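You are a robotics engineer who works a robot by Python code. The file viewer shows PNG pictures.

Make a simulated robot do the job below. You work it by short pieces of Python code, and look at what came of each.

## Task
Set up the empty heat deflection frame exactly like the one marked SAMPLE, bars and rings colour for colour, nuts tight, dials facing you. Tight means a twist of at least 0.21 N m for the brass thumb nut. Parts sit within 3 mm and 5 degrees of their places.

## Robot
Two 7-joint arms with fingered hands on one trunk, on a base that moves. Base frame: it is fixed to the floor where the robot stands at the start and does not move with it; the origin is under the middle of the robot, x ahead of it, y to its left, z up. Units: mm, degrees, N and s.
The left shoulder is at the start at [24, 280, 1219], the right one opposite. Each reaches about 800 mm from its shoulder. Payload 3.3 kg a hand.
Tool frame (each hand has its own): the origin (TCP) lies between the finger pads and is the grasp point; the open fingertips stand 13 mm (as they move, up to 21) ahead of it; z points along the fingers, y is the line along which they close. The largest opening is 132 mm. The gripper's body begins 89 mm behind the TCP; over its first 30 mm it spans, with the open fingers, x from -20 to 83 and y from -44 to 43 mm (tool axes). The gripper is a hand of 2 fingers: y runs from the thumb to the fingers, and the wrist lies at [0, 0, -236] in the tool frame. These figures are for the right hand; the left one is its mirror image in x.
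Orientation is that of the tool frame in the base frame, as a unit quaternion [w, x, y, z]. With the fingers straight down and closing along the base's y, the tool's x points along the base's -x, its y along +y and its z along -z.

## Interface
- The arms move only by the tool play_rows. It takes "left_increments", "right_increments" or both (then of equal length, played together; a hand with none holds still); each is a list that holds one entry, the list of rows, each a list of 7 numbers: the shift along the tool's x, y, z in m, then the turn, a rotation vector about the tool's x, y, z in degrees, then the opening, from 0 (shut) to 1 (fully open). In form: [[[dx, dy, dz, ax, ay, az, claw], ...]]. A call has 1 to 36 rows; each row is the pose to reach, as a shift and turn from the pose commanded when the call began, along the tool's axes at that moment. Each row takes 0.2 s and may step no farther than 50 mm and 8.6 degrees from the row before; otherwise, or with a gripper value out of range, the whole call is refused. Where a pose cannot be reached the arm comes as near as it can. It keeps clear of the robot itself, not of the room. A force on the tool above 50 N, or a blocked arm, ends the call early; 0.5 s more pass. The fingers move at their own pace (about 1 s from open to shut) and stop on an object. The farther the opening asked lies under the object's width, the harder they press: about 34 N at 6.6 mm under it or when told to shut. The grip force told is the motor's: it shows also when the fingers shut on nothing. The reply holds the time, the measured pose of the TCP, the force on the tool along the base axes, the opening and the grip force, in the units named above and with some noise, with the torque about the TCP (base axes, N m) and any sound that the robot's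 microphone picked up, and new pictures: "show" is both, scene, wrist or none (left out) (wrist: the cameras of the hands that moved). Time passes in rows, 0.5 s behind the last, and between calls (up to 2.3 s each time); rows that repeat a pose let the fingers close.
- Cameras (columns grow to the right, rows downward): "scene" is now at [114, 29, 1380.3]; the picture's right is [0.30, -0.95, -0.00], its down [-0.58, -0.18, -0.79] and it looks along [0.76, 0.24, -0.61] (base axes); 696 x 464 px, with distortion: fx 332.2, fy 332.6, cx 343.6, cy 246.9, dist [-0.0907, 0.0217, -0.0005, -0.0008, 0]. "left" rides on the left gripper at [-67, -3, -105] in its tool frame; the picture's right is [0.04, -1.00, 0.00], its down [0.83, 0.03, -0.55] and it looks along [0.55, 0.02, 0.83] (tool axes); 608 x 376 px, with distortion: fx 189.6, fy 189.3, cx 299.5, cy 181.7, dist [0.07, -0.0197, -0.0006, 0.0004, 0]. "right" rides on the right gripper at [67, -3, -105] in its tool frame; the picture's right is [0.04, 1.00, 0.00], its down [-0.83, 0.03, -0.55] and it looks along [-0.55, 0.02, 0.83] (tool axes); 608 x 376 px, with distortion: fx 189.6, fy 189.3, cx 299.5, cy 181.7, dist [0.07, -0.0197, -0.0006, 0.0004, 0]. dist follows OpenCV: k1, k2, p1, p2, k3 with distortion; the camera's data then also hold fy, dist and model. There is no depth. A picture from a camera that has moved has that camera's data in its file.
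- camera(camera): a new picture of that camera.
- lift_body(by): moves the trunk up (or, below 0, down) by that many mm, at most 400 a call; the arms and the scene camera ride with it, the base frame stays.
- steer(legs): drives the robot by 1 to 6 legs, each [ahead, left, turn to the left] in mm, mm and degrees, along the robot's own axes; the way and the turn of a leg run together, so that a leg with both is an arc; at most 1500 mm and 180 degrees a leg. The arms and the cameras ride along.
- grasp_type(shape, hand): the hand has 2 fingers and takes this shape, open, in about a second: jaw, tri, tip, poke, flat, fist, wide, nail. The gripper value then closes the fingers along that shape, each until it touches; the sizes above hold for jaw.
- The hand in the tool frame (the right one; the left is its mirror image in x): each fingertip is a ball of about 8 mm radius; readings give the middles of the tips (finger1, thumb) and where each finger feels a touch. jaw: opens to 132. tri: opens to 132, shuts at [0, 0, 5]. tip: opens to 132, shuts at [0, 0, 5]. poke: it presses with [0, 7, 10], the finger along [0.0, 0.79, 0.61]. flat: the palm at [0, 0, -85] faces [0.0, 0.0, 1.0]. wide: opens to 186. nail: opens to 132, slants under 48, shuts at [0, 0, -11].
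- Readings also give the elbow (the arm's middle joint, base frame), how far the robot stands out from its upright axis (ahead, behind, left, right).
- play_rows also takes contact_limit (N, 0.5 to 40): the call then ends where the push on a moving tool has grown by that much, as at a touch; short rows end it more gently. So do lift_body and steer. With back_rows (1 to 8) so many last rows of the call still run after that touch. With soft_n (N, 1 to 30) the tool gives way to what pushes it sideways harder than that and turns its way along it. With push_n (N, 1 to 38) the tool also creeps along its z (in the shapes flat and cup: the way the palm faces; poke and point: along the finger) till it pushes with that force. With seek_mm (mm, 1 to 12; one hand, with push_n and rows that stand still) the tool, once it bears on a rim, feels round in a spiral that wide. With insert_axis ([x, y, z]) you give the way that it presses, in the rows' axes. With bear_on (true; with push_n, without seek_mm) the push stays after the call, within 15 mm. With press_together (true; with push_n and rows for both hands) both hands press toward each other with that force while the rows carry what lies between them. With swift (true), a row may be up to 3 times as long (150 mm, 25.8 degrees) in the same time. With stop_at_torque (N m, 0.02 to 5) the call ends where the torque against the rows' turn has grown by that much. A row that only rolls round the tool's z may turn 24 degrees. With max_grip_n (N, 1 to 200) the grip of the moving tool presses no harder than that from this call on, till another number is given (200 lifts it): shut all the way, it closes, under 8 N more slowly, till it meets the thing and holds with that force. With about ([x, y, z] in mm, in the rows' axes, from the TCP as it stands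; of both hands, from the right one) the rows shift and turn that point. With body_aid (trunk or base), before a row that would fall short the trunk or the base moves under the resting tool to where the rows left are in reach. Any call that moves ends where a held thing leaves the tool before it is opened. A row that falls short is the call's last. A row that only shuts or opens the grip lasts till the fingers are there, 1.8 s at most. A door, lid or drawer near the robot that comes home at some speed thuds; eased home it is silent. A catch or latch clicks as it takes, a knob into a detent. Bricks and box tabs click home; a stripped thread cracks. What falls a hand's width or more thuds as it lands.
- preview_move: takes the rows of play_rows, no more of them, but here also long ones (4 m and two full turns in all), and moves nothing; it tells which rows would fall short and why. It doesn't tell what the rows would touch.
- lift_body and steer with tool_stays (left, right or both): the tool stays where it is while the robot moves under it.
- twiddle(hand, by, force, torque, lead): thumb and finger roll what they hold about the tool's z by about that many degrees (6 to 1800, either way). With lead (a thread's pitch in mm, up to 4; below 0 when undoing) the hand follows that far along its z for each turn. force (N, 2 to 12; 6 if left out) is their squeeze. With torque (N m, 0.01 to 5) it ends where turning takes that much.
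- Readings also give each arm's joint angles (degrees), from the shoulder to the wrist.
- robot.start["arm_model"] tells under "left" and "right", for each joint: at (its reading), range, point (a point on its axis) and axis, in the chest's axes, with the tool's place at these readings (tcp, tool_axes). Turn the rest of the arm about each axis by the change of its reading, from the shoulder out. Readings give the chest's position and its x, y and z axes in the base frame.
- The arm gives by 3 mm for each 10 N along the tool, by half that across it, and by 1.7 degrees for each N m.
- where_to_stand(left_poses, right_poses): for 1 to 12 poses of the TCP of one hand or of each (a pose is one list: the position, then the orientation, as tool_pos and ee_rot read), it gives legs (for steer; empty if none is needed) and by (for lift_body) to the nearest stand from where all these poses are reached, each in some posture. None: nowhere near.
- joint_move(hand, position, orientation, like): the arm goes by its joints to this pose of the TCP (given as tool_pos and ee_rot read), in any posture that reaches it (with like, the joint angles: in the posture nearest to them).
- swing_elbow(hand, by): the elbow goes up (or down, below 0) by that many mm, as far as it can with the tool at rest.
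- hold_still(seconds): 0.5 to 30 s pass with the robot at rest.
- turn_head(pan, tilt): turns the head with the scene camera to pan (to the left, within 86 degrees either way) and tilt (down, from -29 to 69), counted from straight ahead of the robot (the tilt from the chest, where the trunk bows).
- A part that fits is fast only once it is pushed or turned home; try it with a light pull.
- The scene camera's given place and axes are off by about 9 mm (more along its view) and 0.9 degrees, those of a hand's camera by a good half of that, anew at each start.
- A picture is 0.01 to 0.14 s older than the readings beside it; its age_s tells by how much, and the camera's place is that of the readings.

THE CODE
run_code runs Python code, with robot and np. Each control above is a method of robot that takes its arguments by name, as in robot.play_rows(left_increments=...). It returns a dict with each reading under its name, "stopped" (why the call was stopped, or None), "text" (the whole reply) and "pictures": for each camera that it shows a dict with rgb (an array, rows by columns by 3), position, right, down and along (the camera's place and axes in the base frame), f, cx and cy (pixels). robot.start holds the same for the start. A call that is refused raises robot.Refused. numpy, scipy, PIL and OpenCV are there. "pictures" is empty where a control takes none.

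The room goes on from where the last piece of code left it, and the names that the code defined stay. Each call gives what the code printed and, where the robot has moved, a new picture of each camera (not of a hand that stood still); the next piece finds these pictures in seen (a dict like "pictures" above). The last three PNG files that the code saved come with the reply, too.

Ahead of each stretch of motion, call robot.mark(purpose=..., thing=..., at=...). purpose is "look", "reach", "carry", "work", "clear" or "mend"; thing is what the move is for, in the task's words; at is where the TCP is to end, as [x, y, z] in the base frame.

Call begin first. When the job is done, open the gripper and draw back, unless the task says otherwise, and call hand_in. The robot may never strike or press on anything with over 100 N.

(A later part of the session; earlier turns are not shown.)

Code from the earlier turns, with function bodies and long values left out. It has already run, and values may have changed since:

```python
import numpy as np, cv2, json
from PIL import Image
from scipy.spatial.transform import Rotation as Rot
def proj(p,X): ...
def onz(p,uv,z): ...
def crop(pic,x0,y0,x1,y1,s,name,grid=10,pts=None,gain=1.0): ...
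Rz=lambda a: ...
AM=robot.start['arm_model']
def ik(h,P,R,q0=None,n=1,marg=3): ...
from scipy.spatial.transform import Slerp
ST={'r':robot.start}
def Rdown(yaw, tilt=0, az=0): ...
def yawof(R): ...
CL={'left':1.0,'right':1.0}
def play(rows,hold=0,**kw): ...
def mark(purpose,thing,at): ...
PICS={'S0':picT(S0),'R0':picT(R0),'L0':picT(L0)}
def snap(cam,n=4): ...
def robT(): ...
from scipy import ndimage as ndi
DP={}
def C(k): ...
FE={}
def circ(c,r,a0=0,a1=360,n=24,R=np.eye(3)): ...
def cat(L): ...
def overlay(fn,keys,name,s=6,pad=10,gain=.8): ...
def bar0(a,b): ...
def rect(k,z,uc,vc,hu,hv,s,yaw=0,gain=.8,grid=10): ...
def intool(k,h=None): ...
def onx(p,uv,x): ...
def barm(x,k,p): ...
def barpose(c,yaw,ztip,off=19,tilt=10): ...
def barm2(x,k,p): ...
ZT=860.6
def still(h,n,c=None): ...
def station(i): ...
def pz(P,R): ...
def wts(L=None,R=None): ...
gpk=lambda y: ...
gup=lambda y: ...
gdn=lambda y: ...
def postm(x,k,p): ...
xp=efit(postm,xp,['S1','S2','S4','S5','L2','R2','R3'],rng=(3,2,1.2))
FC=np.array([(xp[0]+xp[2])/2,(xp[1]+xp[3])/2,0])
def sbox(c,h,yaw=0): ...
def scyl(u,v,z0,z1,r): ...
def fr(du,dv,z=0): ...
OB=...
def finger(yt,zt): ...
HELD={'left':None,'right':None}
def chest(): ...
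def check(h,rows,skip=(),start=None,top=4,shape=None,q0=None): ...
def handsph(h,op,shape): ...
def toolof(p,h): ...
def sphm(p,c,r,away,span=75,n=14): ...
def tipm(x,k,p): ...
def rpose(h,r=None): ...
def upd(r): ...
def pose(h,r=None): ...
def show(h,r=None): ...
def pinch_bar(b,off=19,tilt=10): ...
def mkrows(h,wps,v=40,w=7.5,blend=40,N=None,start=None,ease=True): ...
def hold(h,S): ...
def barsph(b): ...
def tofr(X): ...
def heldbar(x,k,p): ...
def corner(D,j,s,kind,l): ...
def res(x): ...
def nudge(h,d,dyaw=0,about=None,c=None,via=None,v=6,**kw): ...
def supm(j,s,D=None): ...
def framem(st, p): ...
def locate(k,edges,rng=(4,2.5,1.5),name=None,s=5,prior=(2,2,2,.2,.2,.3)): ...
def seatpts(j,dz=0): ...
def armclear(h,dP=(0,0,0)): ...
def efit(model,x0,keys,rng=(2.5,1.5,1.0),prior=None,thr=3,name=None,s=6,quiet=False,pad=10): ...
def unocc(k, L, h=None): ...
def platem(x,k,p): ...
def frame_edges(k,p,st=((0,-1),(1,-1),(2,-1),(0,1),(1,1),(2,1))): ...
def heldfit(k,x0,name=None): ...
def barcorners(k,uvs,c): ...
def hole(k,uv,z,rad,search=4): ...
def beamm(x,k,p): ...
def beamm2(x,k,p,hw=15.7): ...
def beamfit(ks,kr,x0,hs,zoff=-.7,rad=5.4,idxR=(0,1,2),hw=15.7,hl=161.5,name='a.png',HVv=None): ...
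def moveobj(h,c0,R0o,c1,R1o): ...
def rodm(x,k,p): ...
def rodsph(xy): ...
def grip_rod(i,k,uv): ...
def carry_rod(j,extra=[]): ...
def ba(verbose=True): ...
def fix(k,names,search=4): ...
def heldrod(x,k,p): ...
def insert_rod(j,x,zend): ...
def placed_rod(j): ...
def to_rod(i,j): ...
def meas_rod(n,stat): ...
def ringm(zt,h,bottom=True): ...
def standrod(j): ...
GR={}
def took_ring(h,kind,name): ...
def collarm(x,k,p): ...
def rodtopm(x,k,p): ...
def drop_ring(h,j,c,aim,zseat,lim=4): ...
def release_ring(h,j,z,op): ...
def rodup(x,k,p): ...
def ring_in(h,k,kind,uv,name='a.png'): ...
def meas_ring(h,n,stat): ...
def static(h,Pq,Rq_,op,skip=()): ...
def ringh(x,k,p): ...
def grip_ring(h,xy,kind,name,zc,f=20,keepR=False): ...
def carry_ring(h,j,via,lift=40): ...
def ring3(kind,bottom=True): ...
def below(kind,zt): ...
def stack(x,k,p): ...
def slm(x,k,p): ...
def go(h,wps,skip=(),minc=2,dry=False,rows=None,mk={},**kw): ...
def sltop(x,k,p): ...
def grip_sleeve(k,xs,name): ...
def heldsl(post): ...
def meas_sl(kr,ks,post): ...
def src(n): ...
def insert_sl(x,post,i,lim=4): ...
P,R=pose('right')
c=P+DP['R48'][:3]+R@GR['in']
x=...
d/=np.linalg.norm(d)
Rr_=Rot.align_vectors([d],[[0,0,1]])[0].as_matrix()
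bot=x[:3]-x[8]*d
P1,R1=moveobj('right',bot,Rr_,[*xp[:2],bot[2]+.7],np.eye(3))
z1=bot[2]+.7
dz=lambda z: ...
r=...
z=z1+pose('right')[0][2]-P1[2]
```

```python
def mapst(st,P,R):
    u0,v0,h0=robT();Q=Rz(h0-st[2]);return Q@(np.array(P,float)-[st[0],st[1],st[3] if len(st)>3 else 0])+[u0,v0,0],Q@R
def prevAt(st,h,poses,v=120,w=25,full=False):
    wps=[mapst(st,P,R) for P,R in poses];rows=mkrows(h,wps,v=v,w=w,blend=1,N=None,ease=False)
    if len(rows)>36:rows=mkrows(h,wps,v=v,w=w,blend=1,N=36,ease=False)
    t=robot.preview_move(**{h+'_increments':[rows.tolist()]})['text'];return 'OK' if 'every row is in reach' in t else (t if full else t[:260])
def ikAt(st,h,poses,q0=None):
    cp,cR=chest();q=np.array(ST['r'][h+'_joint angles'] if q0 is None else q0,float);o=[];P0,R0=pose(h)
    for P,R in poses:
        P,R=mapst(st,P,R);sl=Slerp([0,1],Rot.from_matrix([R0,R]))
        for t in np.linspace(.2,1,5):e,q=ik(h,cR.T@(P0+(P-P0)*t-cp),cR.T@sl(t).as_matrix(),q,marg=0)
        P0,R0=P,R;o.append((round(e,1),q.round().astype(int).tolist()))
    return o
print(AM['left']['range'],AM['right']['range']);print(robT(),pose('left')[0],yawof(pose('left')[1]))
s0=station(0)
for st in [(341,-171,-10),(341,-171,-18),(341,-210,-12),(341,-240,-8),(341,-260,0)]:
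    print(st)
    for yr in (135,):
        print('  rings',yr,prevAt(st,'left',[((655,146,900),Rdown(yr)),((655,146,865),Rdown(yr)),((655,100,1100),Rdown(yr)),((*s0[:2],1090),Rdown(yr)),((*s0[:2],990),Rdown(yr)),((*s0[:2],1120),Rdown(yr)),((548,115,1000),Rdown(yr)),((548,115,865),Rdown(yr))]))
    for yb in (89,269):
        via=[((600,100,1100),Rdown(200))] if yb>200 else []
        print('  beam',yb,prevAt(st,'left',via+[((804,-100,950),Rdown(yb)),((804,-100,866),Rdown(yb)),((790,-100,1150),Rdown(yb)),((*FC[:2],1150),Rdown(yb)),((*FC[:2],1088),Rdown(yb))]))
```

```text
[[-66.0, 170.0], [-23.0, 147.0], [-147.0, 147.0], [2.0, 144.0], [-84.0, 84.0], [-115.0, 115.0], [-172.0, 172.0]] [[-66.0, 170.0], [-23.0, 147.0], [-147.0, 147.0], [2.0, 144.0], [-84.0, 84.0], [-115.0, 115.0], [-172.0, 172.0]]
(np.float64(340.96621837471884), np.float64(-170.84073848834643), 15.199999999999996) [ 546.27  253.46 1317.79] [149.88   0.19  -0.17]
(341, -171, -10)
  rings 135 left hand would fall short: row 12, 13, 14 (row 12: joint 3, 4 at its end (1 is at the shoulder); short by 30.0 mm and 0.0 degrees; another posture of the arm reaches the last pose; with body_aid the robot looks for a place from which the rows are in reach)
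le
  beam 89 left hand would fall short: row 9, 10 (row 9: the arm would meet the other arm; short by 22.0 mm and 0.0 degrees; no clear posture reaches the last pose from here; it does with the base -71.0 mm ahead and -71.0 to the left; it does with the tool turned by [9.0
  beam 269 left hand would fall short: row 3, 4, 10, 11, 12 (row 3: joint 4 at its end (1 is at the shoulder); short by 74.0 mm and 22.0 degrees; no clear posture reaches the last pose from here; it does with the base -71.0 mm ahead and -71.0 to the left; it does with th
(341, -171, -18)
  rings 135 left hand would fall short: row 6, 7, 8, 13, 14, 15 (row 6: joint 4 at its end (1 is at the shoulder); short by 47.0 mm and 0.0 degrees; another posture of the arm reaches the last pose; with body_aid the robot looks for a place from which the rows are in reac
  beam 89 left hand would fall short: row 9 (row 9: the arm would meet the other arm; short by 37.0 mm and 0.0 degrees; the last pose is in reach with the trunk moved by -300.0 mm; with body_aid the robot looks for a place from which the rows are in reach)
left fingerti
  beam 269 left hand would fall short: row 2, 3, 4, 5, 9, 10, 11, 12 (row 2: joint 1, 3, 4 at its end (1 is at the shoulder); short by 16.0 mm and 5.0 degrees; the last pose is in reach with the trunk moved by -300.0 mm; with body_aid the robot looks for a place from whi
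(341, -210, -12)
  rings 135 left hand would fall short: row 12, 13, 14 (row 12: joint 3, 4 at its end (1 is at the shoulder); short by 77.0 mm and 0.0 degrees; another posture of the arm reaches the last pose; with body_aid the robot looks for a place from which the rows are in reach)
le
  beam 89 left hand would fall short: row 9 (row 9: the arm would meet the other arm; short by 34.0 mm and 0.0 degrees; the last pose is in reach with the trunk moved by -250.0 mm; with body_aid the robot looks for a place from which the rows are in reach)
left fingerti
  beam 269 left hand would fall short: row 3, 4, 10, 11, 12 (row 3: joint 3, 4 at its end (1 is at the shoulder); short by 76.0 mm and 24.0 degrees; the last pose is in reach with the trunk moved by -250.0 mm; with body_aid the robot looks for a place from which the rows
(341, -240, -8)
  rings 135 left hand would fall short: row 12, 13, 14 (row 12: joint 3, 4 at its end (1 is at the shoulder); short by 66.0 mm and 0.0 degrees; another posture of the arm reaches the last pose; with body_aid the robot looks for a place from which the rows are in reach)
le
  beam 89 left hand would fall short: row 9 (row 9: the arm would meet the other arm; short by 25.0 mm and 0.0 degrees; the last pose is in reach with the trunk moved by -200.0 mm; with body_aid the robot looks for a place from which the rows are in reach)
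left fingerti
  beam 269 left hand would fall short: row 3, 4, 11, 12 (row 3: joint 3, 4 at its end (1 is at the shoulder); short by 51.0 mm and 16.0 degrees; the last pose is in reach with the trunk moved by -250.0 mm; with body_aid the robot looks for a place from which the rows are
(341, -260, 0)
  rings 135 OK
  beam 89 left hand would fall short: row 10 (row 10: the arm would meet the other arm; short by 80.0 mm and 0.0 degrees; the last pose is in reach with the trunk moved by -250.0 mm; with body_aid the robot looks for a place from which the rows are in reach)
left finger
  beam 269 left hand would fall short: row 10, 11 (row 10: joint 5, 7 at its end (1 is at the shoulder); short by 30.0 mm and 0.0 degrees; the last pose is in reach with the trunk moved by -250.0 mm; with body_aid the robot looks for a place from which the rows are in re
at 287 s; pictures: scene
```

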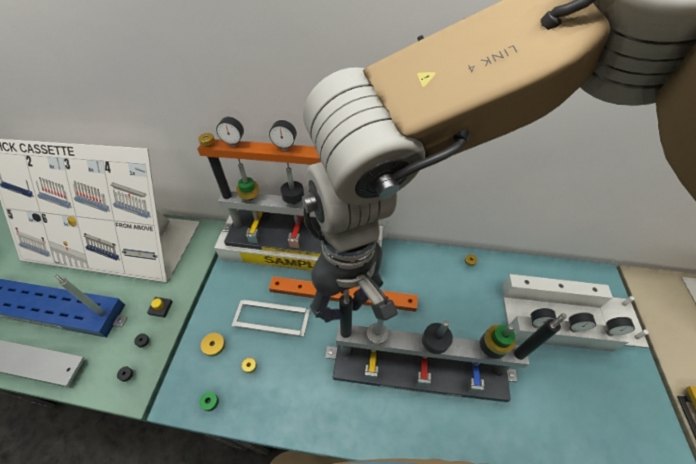

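```python
P,R=pose('right');u0,v0,h0=robT();Pp=np.r_[np.array([u0,v0])+Rz(h0)[:2,:2]@[310,-350],1230];print(Pp)
mark('clear','sleeve',Pp)
r=play(still('right',2,34/132));HELD['right']=None;OB['SL0']=scyl(xp[0],xp[1],971,1084.5,10)
P,R=pose('right')
r=go('right',[(P+[0,0,85],R,34/132,25),(P+[5,-40,135],R,38/132,40),(Pp,Rdown(30),44/132,45)],mk=dict(blend=25),minc=1)
```

```text
[ 731.89 -427.32 1230.  ]
right P [ 671.03 -122.61 1061.37] (read [ 0.9 -2.4 -1.7] ) yaw 36.34 zax [0.68 0.85] F [-0.04  0.92  0.1 ] open 34.6 grip 0.0 q [110, -4, -116, 100, -60, 14, 83] stop None
clear: hand/SL0 6@1, hand/post0 11@1, hand/R0 21@1, hand/C0 66@1 | rows 13 ik 0.1 q [146, 50, -124, 120, -84, 34, 46]
right P [ 732.34 -428.21 1230.78] (read [-1.  -1.1 -1.4] ) yaw 30.02 zax [ 0.   -0.07] F [ 0.42  0.05 -0.1 ] open 43.3 grip 0.1 q [150, 49, -130, 122, -79, 35, 48] stop None
   off [ 0.46 -0.89  0.78] touch None elbow [ 607. -598. 1540.]
at 292 s; pictures: scene, right
```

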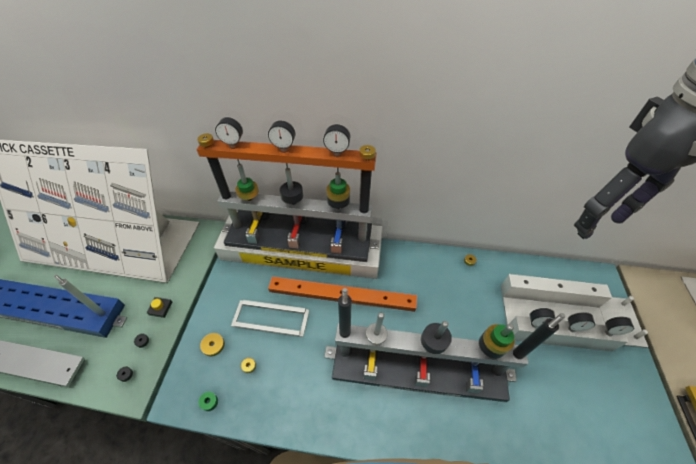

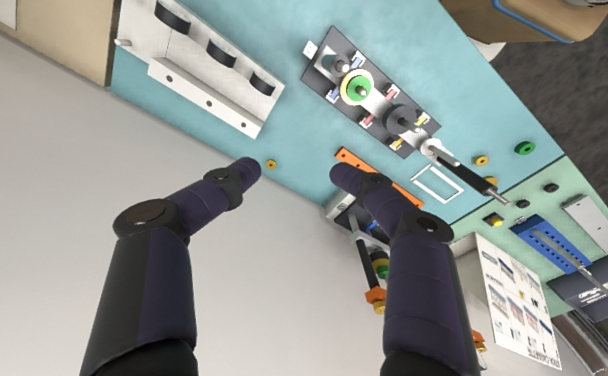

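```python
PICS['S49']=snap('scene');PICS['R49']=snap('right');PICS['L49']=snap('left')
def short(t):
    if t=='OK':return t
    import re;m=re.search(r'short: (row [\d, ]+)\(row \d+: ([^;(]*).*?short by ([\d.]+)',t);return (m.group(1)+m.group(2)+m.group(3)) if m else t[:100]
for st in [(341,-260,0,0),(341,-260,0,-80),(341,-290,0,0),(341,-290,0,-80),(320,-260,-5,-60),(320,-230,-10,-60),(300,-200,-15,-80),(341,-320,0,-60),(320,-290,0,-60)]:
    print(st)
    for yr in (135,):
        print('  rings',yr,short(prevAt(st,'left',[((655,146,900),Rdown(yr)),((655,146,865),Rdown(yr)),((655,100,1100),Rdown(yr)),((*s0[:2],1090),Rdown(yr)),((*s0[:2],990),Rdown(yr)),((*s0[:2],1140),Rdown(yr)),((600,100,1100),Rdown(yr)),((548,115,950),Rdown(yr)),((548,115,865),Rdown(yr))],full=True)))
    for tl in (0,15):
        Rb=Rdown(89,tl,-91)
        print('  beam',tl,short(prevAt(st,'left',[((700,0,1200),Rdown(135)),((804,-100,950),Rb),((804,-100,866),Rb),((790,-100,1150),Rb),((*FC[:2],1150),Rb),((*FC[:2],1088),Rb)],full=True)))
    Rn=Rdown(135)
    print('  nut',short(prevAt(st,'left',[((623,58,950),Rn),((623,58,866),Rn),((623,58,1150),Rn),((*xp[:2],1150),Rn),((*xp[:2],1105),Rn)],full=True)))
```

```text
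(341, -260, 0, 0)
  rings 135 OK
  beam 0 OK
  beam 15 OK
  nut OK
(341, -260, 0, -80)
  rings 135 row 13, 14 joint 3, 4 at its end 70.0
  beam 0 OK
  beam 15 OK
  nut OK
(341, -290, 0, 0)
  rings 135 OK
  beam 0 OK
  beam 15 OK
  nut OK
(341, -290, 0, -80)
  rings 135 OK
  beam 0 OK
  beam 15 OK
  nut OK
(320, -260, -5, -60)
  rings 135 row 14 joint 3, 4 at its end 80.0
  beam 0 OK
  beam 15 OK
  nut OK
(320, -230, -10, -60)
  rings 135 row 13, 14, 15 joint 3, 4 at its end 87.0
  beam 0 OK
  beam 15 OK
  nut OK
(300, -200, -15, -80)
  rings 135 row 12, 13, 14 joint 4 at its end 76.0
  beam 0 OK
  beam 15 OK
  nut row 5, 6 joint 3, 4 at its end 29.0
(341, -320, 0, -60)
  rings 135 OK
  beam 0 OK
  beam 15 OK
  nut OK
(320, -290, 0, -60)
  rings 135 OK
  beam 0 OK
  beam 15 OK
  nut OK
at 292 s; pictures: scene
```

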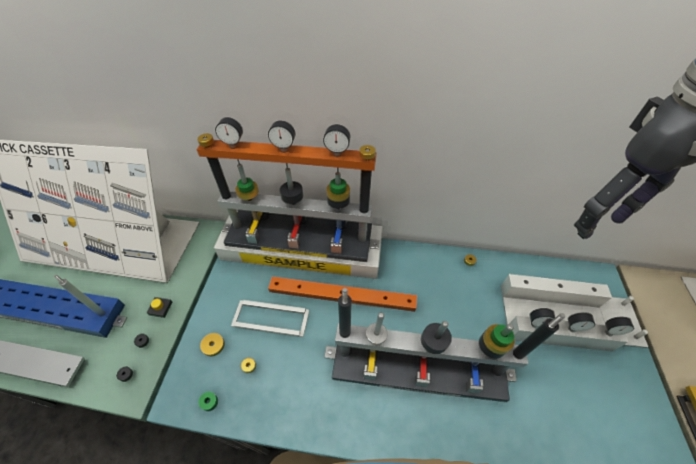

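```python
for st in [(341,-275,0,0),(341,-290,0,-80),(345,-275,4,0),(345,-290,6,-60)]:
    print(st)
    print('  rings',short(prevAt(st,'left',[((655,146,900),Rdown(135)),((655,146,865),Rdown(135)),((655,100,1100),Rdown(135)),((*s0[:2],1090),Rdown(135)),((*s0[:2],990),Rdown(135)),((*s0[:2],1140),Rdown(135)),((600,100,1100),Rdown(135)),((548,115,950),Rdown(135)),((548,115,865),Rdown(135))],full=True)))
    Rb=Rdown(89);print('  beam',short(prevAt(st,'left',[((700,0,1200),Rdown(135)),((804,-100,950),Rb),((804,-100,866),Rb),((790,-100,1150),Rb),((*FC[:2],1150),Rb),((*FC[:2],1088),Rb)],full=True)))
    for tl in (6,15,25):
        Rn=Rdown(10,tl,10);print('  n2',tl,short(prevAt(st,'right',[((850,-400,1050),Rn),((929.5,-393,900),Rn),((929.5,-393,866),Rn)],full=True)))
    print('  post',short(prevAt(st,'right',[((*xp[2:4],1150),Rdown(0)),((*xp[2:4],1105),Rdown(0))],full=True)))
    for j,D in((0,'D1'),(1,'D2'),(2,'D3')):
        for tl in (0,15,30)[:3-j]:
            Rd=Rdown(-1,tl,89);s=station(j);print('  dial',j,tl,short(prevAt(st,'right',[(FE[D]+[10,0,80],Rd),(FE[D]+[10,0,0],Rd),(FE[D]+[10,0,120],Rd),((700,-450,1230),Rd),((*s[:2],1200),Rd),((*s[:2],1130),Rd)],full=True)))
```

```text
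(341, -275, 0, 0)
  rings OK
  beam OK
  n2 6 row 4, 5 joint 3 at its end 18.0
  n2 15 row 5 joint 3 at its end 64.0
  n2 25 row 5 the arm is stretched18.0
  post OK
  dial 0 0 row 8, 9 the arm would meet the robot's body49.0
  dial 0 15 OK
  dial 0 30 OK
  dial 1 0 OK
  dial 1 15 OK
  dial 2 0 OK
(341, -290, 0, -80)
  rings OK
  beam OK
  n2 6 row 4, 5 joint 3 at its end 11.0
  n2 15 row 5 joint 3 at its end 32.0
  n2 25 OK
  post OK
  dial 0 0 row 7, 8 the arm would meet the robot's body59.0
  dial 0 15 row 8 the arm would meet the robot's body36.0
  dial 0 30 OK
  dial 1 0 row 8 the arm would meet the robot's body17.0
  dial 1 15 OK
  dial 2 0 OK
(345, -275, 4, 0)
  rings OK
  beam OK
  n2 6 row 5 joint 3 at its end 91.0
  n2 15 row 5 joint 3 at its end 32.0
  n2 25 OK
  post OK
  dial 0 0 row 8, 9 the arm would meet the robot's body25.0
  dial 0 15 OK
  dial 0 30 OK
  dial 1 0 OK
  dial 1 15 OK
  dial 2 0 OK
(345, -290, 6, -60)
  rings OK
  beam OK
  n2 6 row 5 joint 3 at its end 57.0
  n2 15 OK
  n2 25 OK
  post OK
  dial 0 0 row 7, 8 the arm would meet the robot's body23.0
  dial 0 15 OK
  dial 0 30 OK
  dial 1 0 OK
  dial 1 15 OK
  dial 2 0 OK
at 292 s; pictures: scene
```

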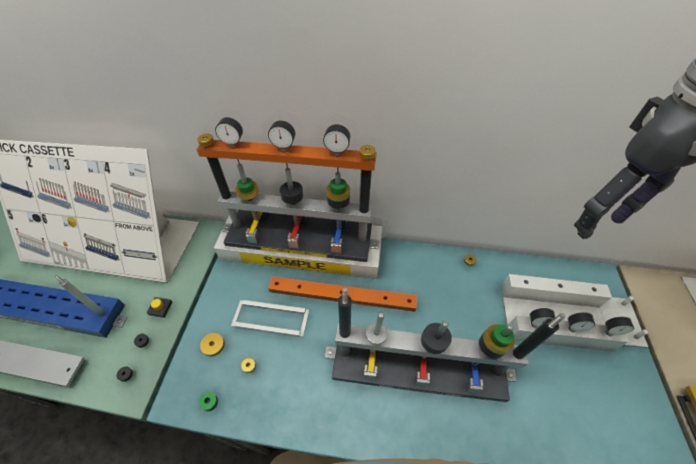

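```python
def wallimg(k,u,v0,v1,z0,z1,s=.5):
    p=C(k);vv=np.arange(v1,v0,-1/s);zz=np.arange(z1,z0,-1/s);V,Z=np.meshgrid(vv,zz);X=np.c_[np.full(V.size,u),V.ravel(),Z.ravel()]
    uv=proj(p,X).reshape(V.shape+(2,)).astype(np.float32);ok=((X-p['position'])@p['along']).reshape(V.shape)>20
    im=cv2.remap(p['rgb'].astype(np.float32),uv[...,0],uv[...,1],cv2.INTER_LINEAR,borderValue=0);return im*ok[...,None]
ims=[]
for k in ['S49','S0','S24','R46','R49','L49']:
    im=wallimg(k,975,-900,300,800,1400,.6);g=im.mean(2);hp=ndi.gaussian_filter(g,2)-ndi.gaussian_filter(g,14);ims.append(np.clip(128+hp*40,0,255).astype(np.uint8))
Image.fromarray(np.vstack([np.hstack(ims[i:i+2]) for i in (0,2,4)])).save('a.png')
crop(PICS['R46'],200,90,420,290,6,'b.png')
```

```text
at 292 s; pictures: a.png, b.png
```

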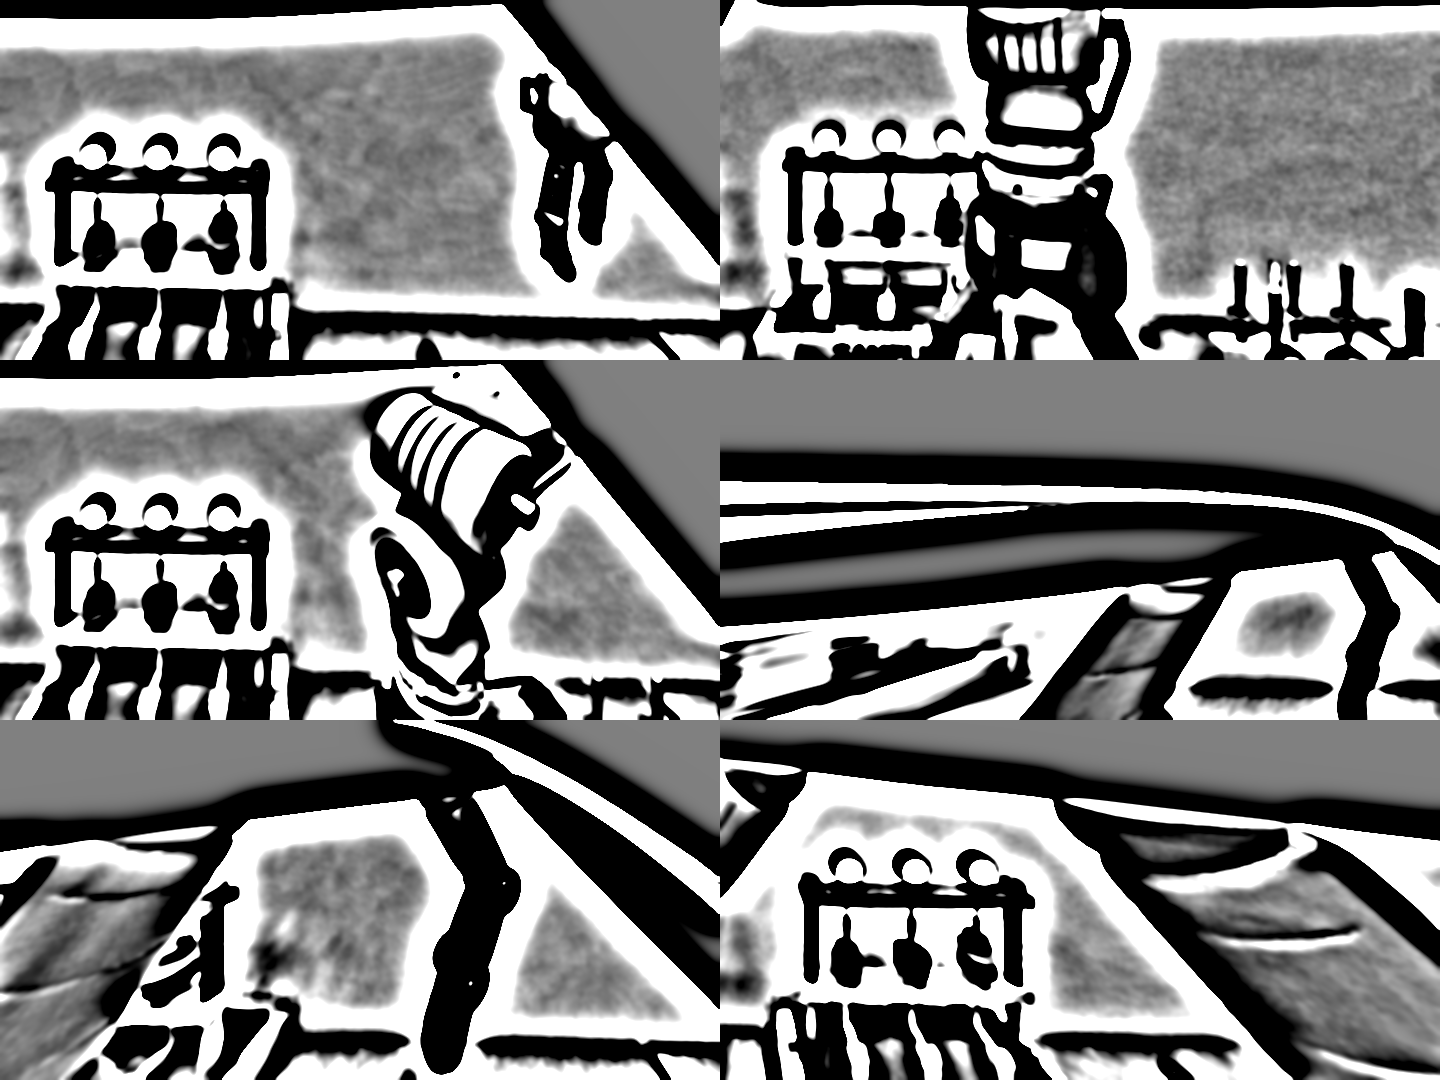

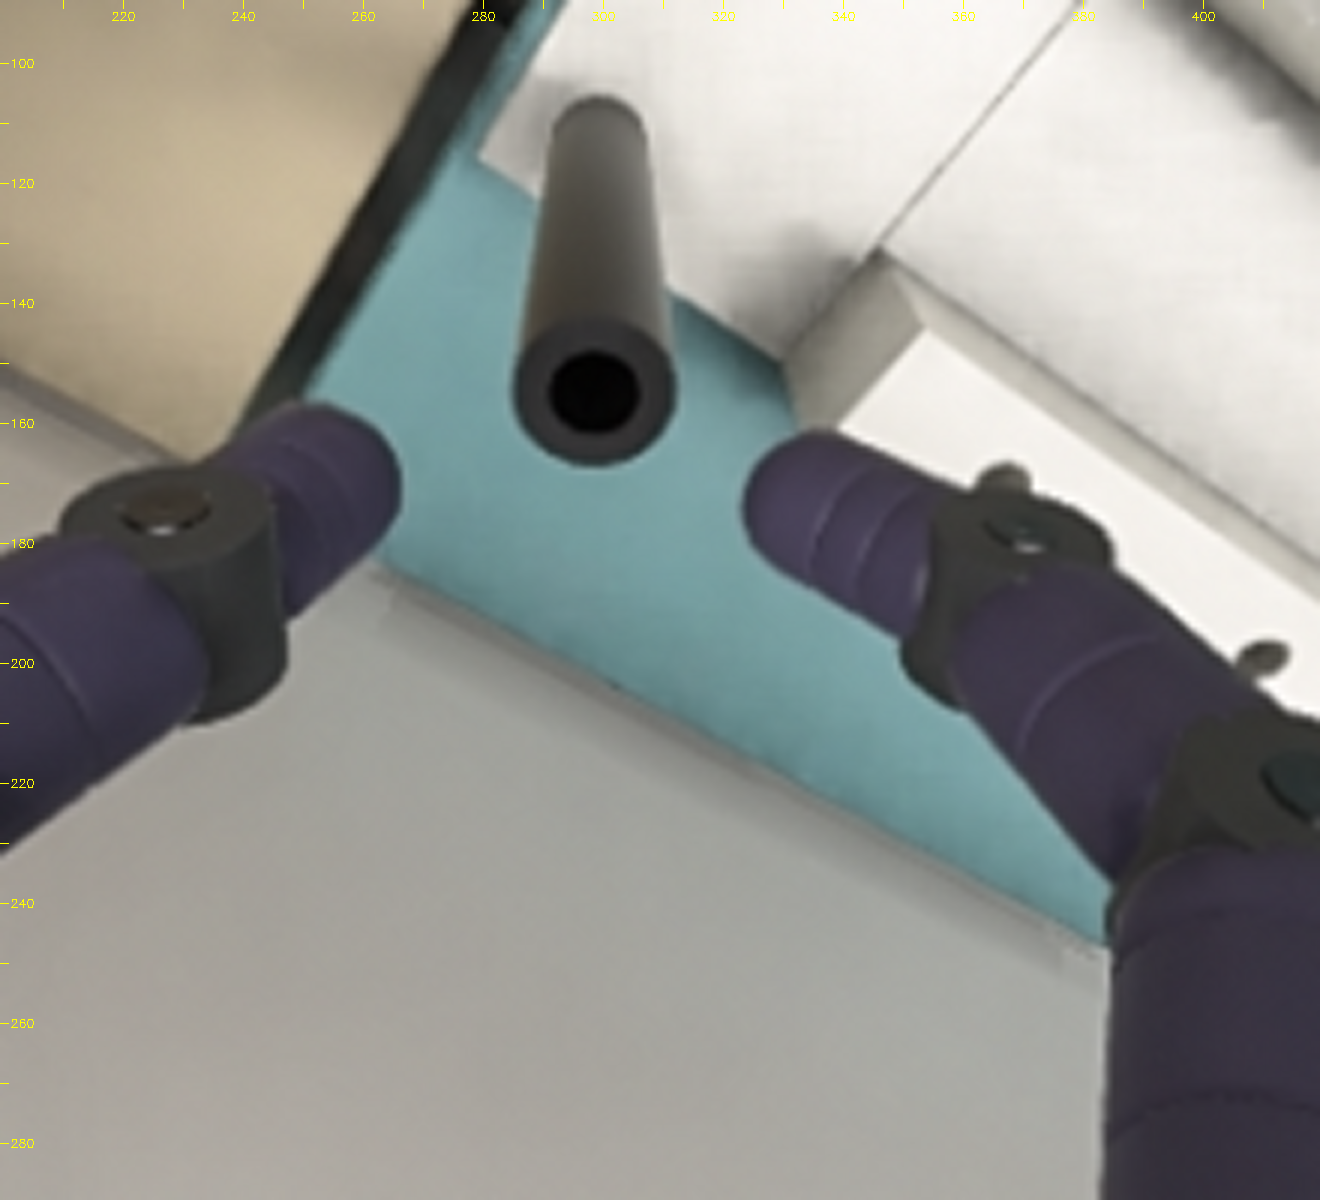

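```python
def snapf(cam,n):
    q=snap(cam,1);q['rgb']=np.mean([robot.camera(camera=cam)['pictures'][cam]['rgb'].astype(np.float32) for i in range(n)],0);return q
PICS['Sw']=snapf('scene',12);PICS['Rw']=snapf('right',12)
fix('S49',['O1','O2','O4','O5','y1','g1','n1','n2']);fix('R49',['O4','O5','y1','g1','n1','n2']);DP['Sw']=DP['S49'];DP['Rw']=DP['R49']
def ncc(k1,k2,box,us):
    o=[]
    for u in us:
        a=[wallimg(k,u,*box,.5).mean(2) for k in (k1,k2)];a=[(ndi.gaussian_filter(g,2)-ndi.gaussian_filter(g,8))[6:-6,6:-6] for g in a];a=[g-g.mean() for g in a]
        o.append((a[0]*a[1]).sum()/np.sqrt((a[0]**2).sum()*(a[1]**2).sum()))
    return np.round(o,2)
us=np.arange(955,1040,5);print(us)
print(ncc('Sw','Rw',(-470,-300,920,1120),us));print(ncc('Sw','S0',(-600,-480,1000,1250),us))
for k,uv in (('R46',(300,203)),('R46',(350,228)),('R46',(215,158))):print(onz(C(k),np.array(uv,float),ZT))
```

```text
fix S49 [-0.01 -0.03  0.01 -0.01 -0.   -0.  ] {'O1': 0.1, 'O2': 0.1, 'O4': 0.2, 'O5': 0.2, 'y1': 0.0, 'g1': 0.2, 'n1': 0.0, 'n2': 0.2}
fix R49 [ 0.01  0.47 -0.47 -0.02 -0.02 -0.05] {'O4': 1.0, 'O5': 0.1, 'g1': 0.1, 'n1': 0.1, 'n2': 0.1}
[ 955  960  965  970  975  980  985  990  995 1000 1005 1010 1015 1020 1025 1030 1035]
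[ 0.17  0.18  0.19  0.19  0.17  0.14  0.1   0.06  0.01 -0.03 -0.04 -0.04 -0.01  0.02  0.05  0.08  0.1 ]
[-0.1  -0.14 -0.16 -0.18 -0.15 -0.13 -0.08 -0.05 -0.    0.02  0.02  0.01  0.08  0.07  0.05  0.04  0.04]
[ 969.81 -660.25  860.6 ]
[ 968.95 -552.25  860.6 ]
[ 966.35 -805.96  860.6 ]
at 292 s; pictures: none, as the robot has not moved
```

```python
OB['wall']=sbox([1070,0,1000],[100,2000,1000])
Rn=Rdown(0,8,0);Pn=np.r_[FE['n2'][:2],ZT+10]-Rn@[0,0,4.6];Ph=Pn-Rn@[0,0,32]
ok=go('right',[(np.array([860,-405,1040.]),Rn,44/132,45),(Ph,Rn,44/132,25),(Pn,Rn,44/132,12)],mk=dict(blend=40),skip=['n2',('hand','table')],dry=True);print(ok)
```

```text
clear: hand/wall 20@16, arm/wall 24@16, hand/rackB 42@16, hand/dial0 82@16 | rows 16 ik 0.2 q [78, 19, -140, 42, -37, 21, 58]
True
at 292 s; pictures: scene
```

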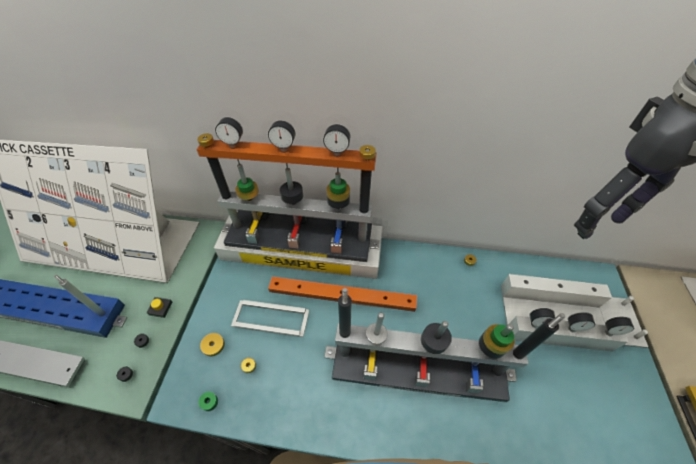

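```python
mark('reach','brass thumb nut',Pn)
r=upd(robot.grasp_type(shape='tip',hand='right'));CL['right']=1.0;show('right');print(r['right_fingertips'],r['right_shape'])
r=go('right',[(np.array([860,-405,1040.]),Rn,46/132,45),(Ph,Rn,46/132,25)],mk=dict(blend=40),skip=['n2'],hold=1)
PICS['R50']=snap('right');PICS['S50']=snap('scene');uv=proj(C('R50'),FE['n2']);crop(PICS['R50'],uv[0]-45,uv[1]-35,uv[0]+45,uv[1]+35,12,'a.png',pts=[uv])
```

```text
right P [ 732.42 -428.13 1230.69] (read [-1.  -1.  -1.3] ) yaw 30.01 zax [ 0.01 -0.06] F [ 0.72 -0.7  -0.4 ] open 127.2 grip 0.0 q [150, 49, -130, 122, -79, 35, 48] stop None
[[0.7, 72.6, 5.9], [-0.1, -74.0, 5.2]] tip
clear: hand/wall 24@13, arm/wall 29@13, hand/table 33@13, hand/rackB 44@12 | rows 13 ik 0.0 q [85, 23, -138, 53, -40, 16, 59]
right P [ 925.15 -391.76  905.97] (read [-1.6 -1.  -0.4] ) yaw -0.11 zax [7.95 0.23] F [ 0.3  -0.11  0.  ] open 45.8 grip 0.0 q [83, 27, -126, 55, -48, 10, 52] stop None
   off [ 0.72  1.25 -0.87] touch None elbow [ 721. -471. 1316.]
at 296 s; pictures: scene, right, a.png
```

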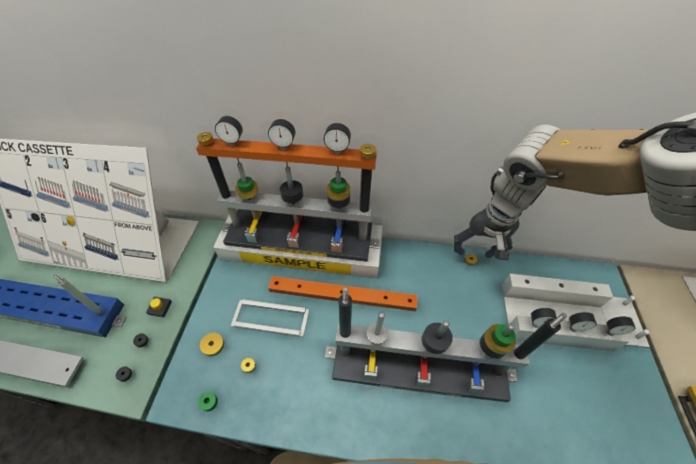

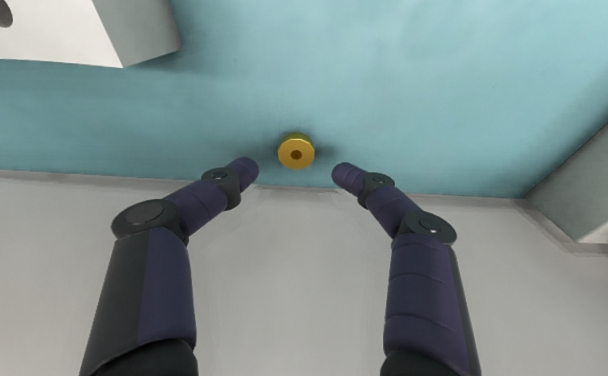

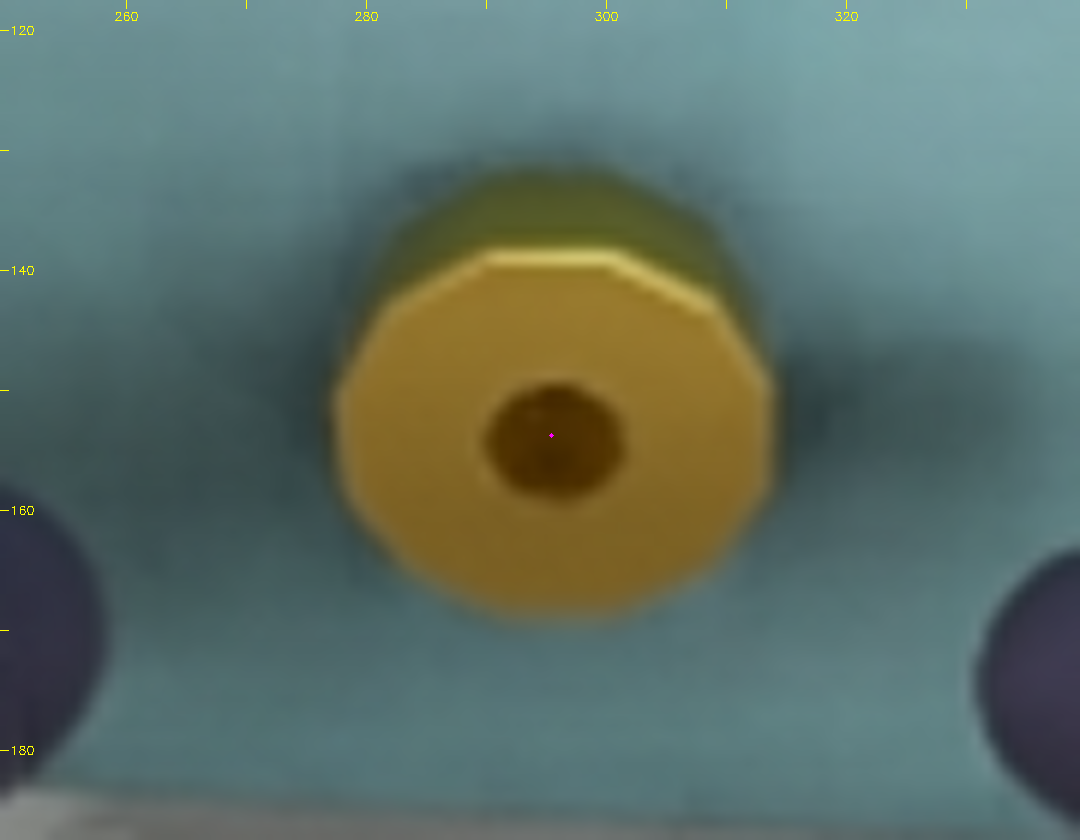

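```python
fix('S50',['O1','O2','O4','O5','y1','g1','n1'])
def nutm(x,k,p):
    c=np.array(x[:3]);az=np.degrees(np.arctan2(*(p['position']-c)[1::-1]))
    L=[circ(c,x[3],az+85,az+275,24),circ(c-[0,0,x[5]],x[3],az-65,az+65,16)]
    return L+([circ(c,x[4],n=14)] if k[0]!='S' else [])
x=efit(nutm,[*FE['n2'],14,4.3,9],['R50','S50','S49'],rng=(2,1.5,1),name='a.png',s=14,pad=8)
x=efit(nutm,[*FE['n2'],14,4.3,9],['R50'],rng=(2,1.5,1),prior=[5,5,.1,2,2,4])
im=[];
for k,X in (('R48',[945,135,1150]),('R47',[945,-160,1150])):pass
crop(PICS['R48'],190,280,400,376,6,'b.png');crop(PICS['S50'],190,110,390,180,7,'c.png')
```

```text
fix S50 [ 0.01 -0.02 -0.   -0.01 -0.01  0.  ] {'O1': 0.1, 'O2': 0.1, 'O4': 0.1, 'O5': 0.1, 'y1': 0.1, 'g1': 0.2, 'n1': 0.0}
fit [ 929.7  -392.76  875.05   13.59    4.25   10.25] sd [0.38 0.08 0.62 0.15 0.1  0.45] n 134 / 134 inl 132 med px 0.13
fit [ 930.12 -392.76  874.46   13.76    4.26    9.9 ] sd [0.13 0.07 0.1  0.1  0.1  0.49] n 54 / 54 inl 54 med px 0.12
at 296 s; pictures: a.png, b.png, c.png
```

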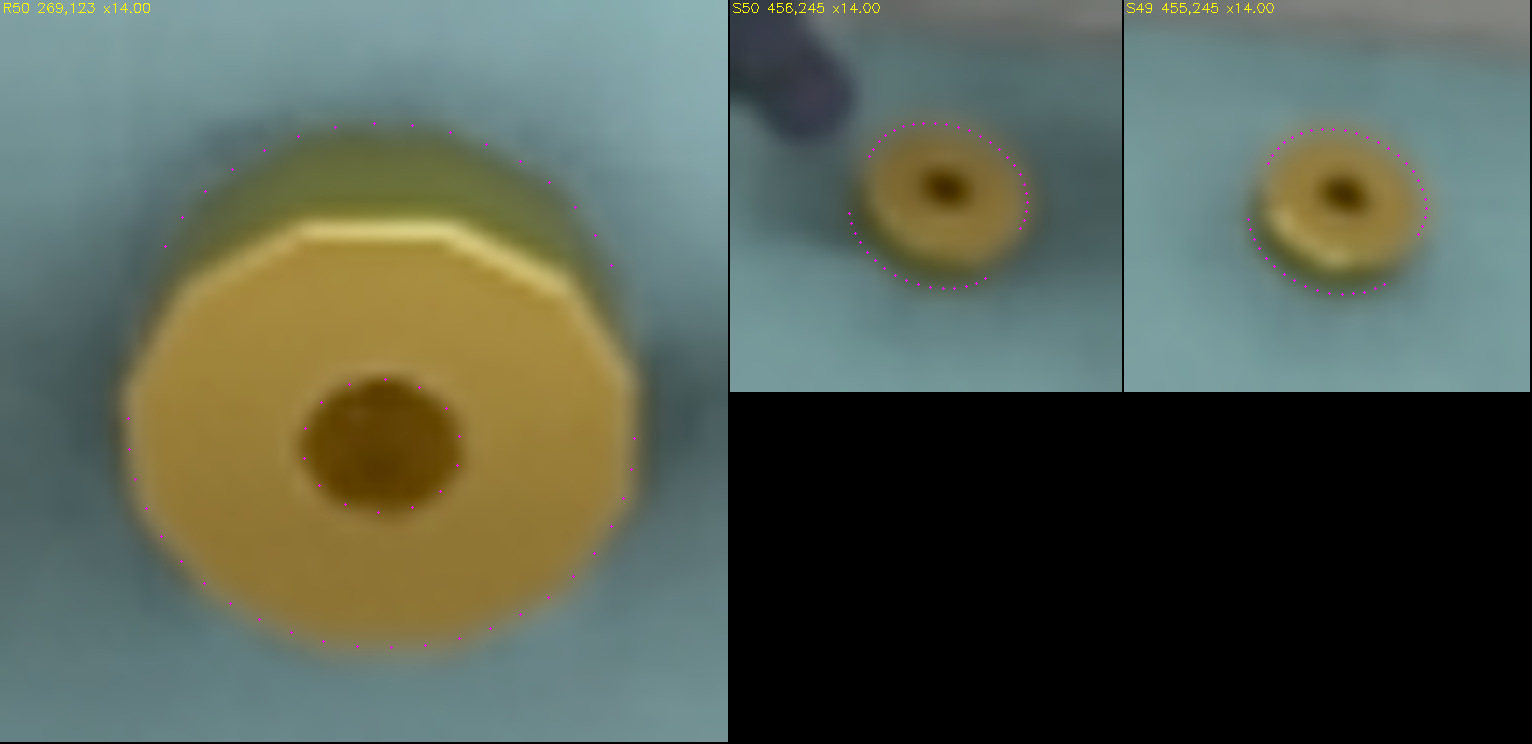

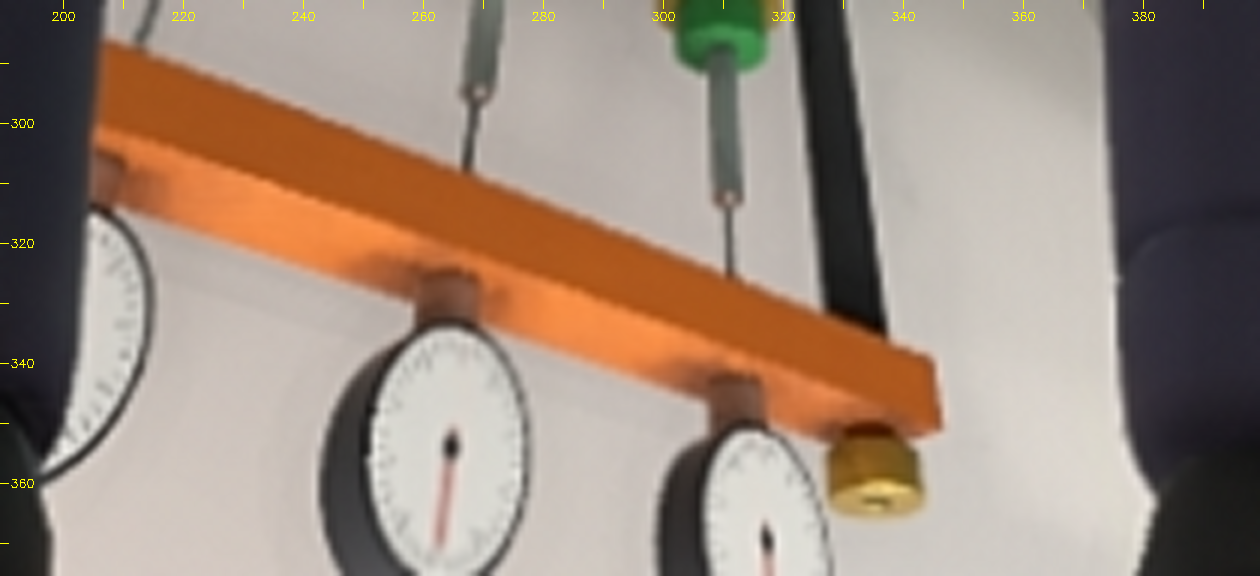

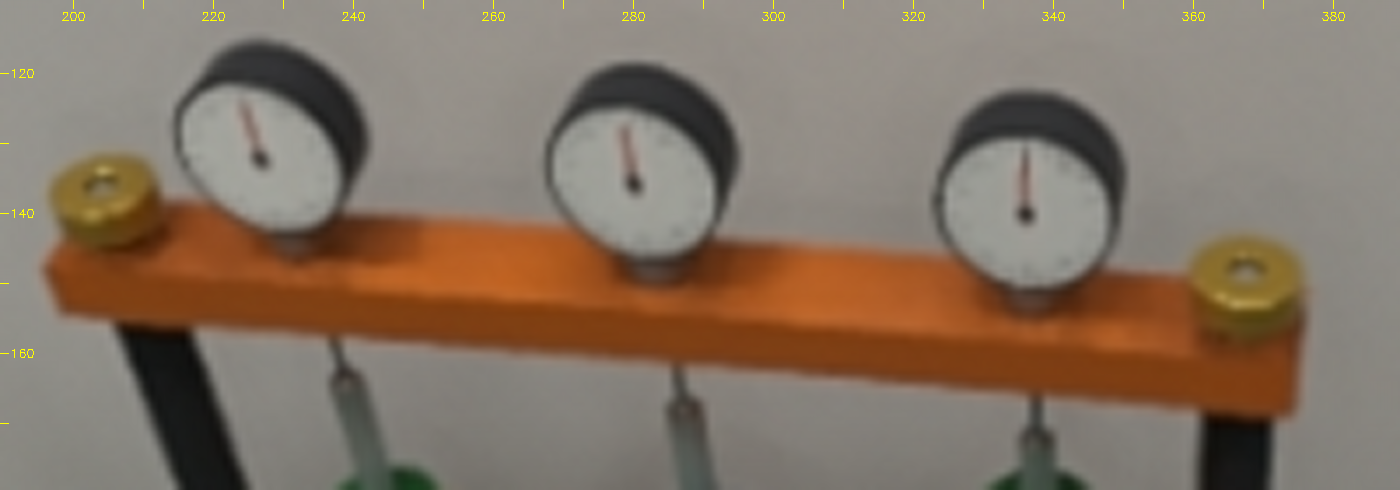

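```python
NUT=dict(r=13.7,h=14.2,rim=10)
P,R=pose('right');xy=np.array([929.9,-392.8]);Rg=Rdown(0,8,0);Pg=np.r_[xy,ZT+10.0]-Rg@[0,0,5]
r=go('right',[(Pg-Rg@[0,0,14],Rg,40/132),(Pg,Rg,40/132)],mk=dict(v=11,w=3,blend=4),skip=['n2','table'])
r=play(still('right',2,0),max_grip_n=12);print(r.get('right_touch'),r['right_fingertips'])
PICS['R51']=snap('right');P,R=pose('right')
x=efit(nutm,[*xy,875,13.7,4.25,10],['R51'],rng=(3,2,1),prior=[5,5,3,.1,.3,1],name='a.png',s=12);print(R.T@(x[:3]-P))
```

```text
clear: hand/wall 20@4, arm/wall 24@4, hand/rackB 43@4, hand/dial0 83@4 | rows 4 ik 0.2 q [76, 20, -129, 39, -44, 16, 49]
right P [ 929.62 -392.55  876.69] (read [ 0.2 -2.  -2.2] ) yaw -0.01 zax [ 8.06 -0.19] F [-0.53  0.29  2.7 ] open 40.3 grip 0.1 q [76, 22, -124, 42, -47, 12, 46] stop None
   off [0.41 0.25 1.14] touch [[4.7, 26.6, 14.1], None] elbow [ 713. -450. 1282.]
right P [ 928.99 -393.49  874.27] (read [-0.8 -0.6 -0.4] ) yaw -0.07 zax [ 8.04 -0.16] F [-0.41  0.45  1.5 ] open 23.4 grip 12.0 q [76, 22, -124, 42, -47, 12, 47] stop None
[[1.1, 14.0, 4.9], [0.7, -13.3, 4.6]] [[-0.4, 19.0, 3.8], [0.2, -18.1, 4.8]]
fit [ 930.11 -393.54  873.78   13.68    4.38   10.34] sd [0.82 0.08 0.93 0.1  0.09 0.44] n 52 / 54 inl 48 med px 0.12
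[-1.04 -0.05  0.64]
at 299 s; pictures: scene, right, a.png
```

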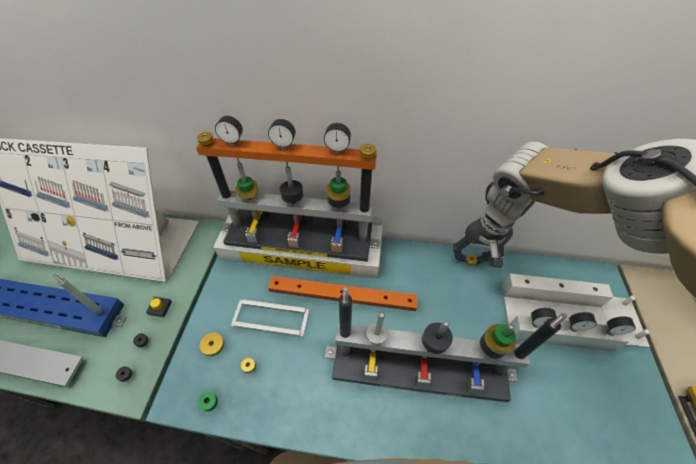

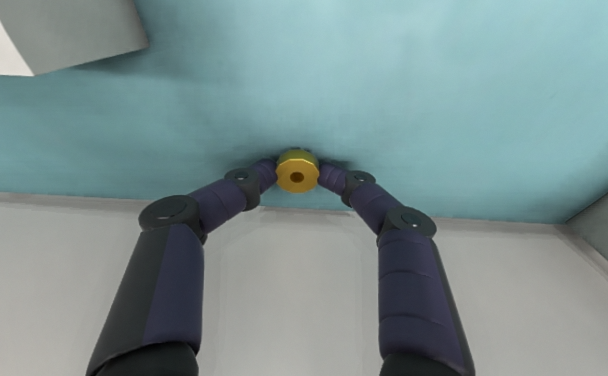

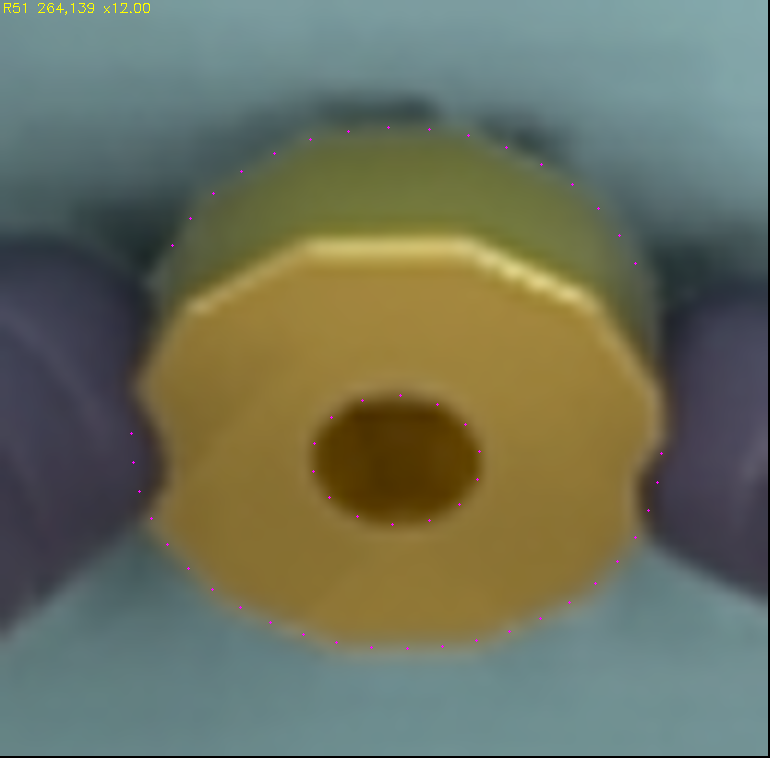

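```python
P,R=pose('right');OB.pop('n2');hold('right',[[*(x[:2]+9*np.array([np.cos(a),np.sin(a)])),869,6] for a in np.linspace(0,6.28,9)]+[[*x[:2],865,5]])
NIN={'right':(R.T@(x[:3]-P),R.T@[0,0,1.])}
u0,v0,h0=robT();Pp=np.r_[np.array([u0,v0])+Rz(h0)[:2,:2]@[325,-330],1175];Rp=Rz(h0)@R
mark('carry','brass thumb nut',Pp)
r=go('right',[(P-R@[0,0,24],R,0,10),(np.array([880,-398,1010.]),R,0,35),(np.array([790,-403,1160.]),Rp,0,40),(Pp,Rp,0,25)],mk=dict(blend=30),skip=['table'])
Image.fromarray(np.hstack([PICS['S0']['rgb'],PICS['S1']['rgb']])).save('a.png')
print([ (k,np.round(PICS[k]['position'])) for k in PICS if k[0]=='S'][:12])
```

```text
clear: hand/wall 20@1, arm/wall 25@1, held/wall 25@1, hand/rackB 44@1 | rows 15 ik 0.1 q [128, 55, -109, 131, -84, 17, 74]
right P [ 740.71 -405.68 1175.58] (read [-0.7 -0.4 -2.5] ) yaw 15.25 zax [8.   2.06] F [-0.42 -0.69 -0.3 ] open 23.2 grip 12.4 q [138, 54, -122, 133, -76, 17, 75] stop None
   off [-0.41 -1.59  0.58] touch [[1.2, 13.6, 4.4], [0.3, -11.5, 3.9]] elbow [ 625. -610. 1500.]
[('S0', array([ 108.,  -48., 1380.])), ('S1', array([ 106.,  -47., 1380.])), ('S2', array([ 395., -274., 1357.])), ('S3', array([ 396., -273., 1357.])), ('S4', array([ 393., -273., 1406.])), ('S5', array([ 440., -152., 1405.])), ('S6', array([ 438., -153., 1502.])), ('S10', array([ 438., -152., 1505.])), ('S17', array([ 439., -153., 1504.])), ('S21', array([ 438., -153., 1504.])), ('S23', array([ 439., -154., 1505.])), ('S24', array([ 439., -153., 1508.]))]
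at 302 s; pictures: scene, right, a.png
```

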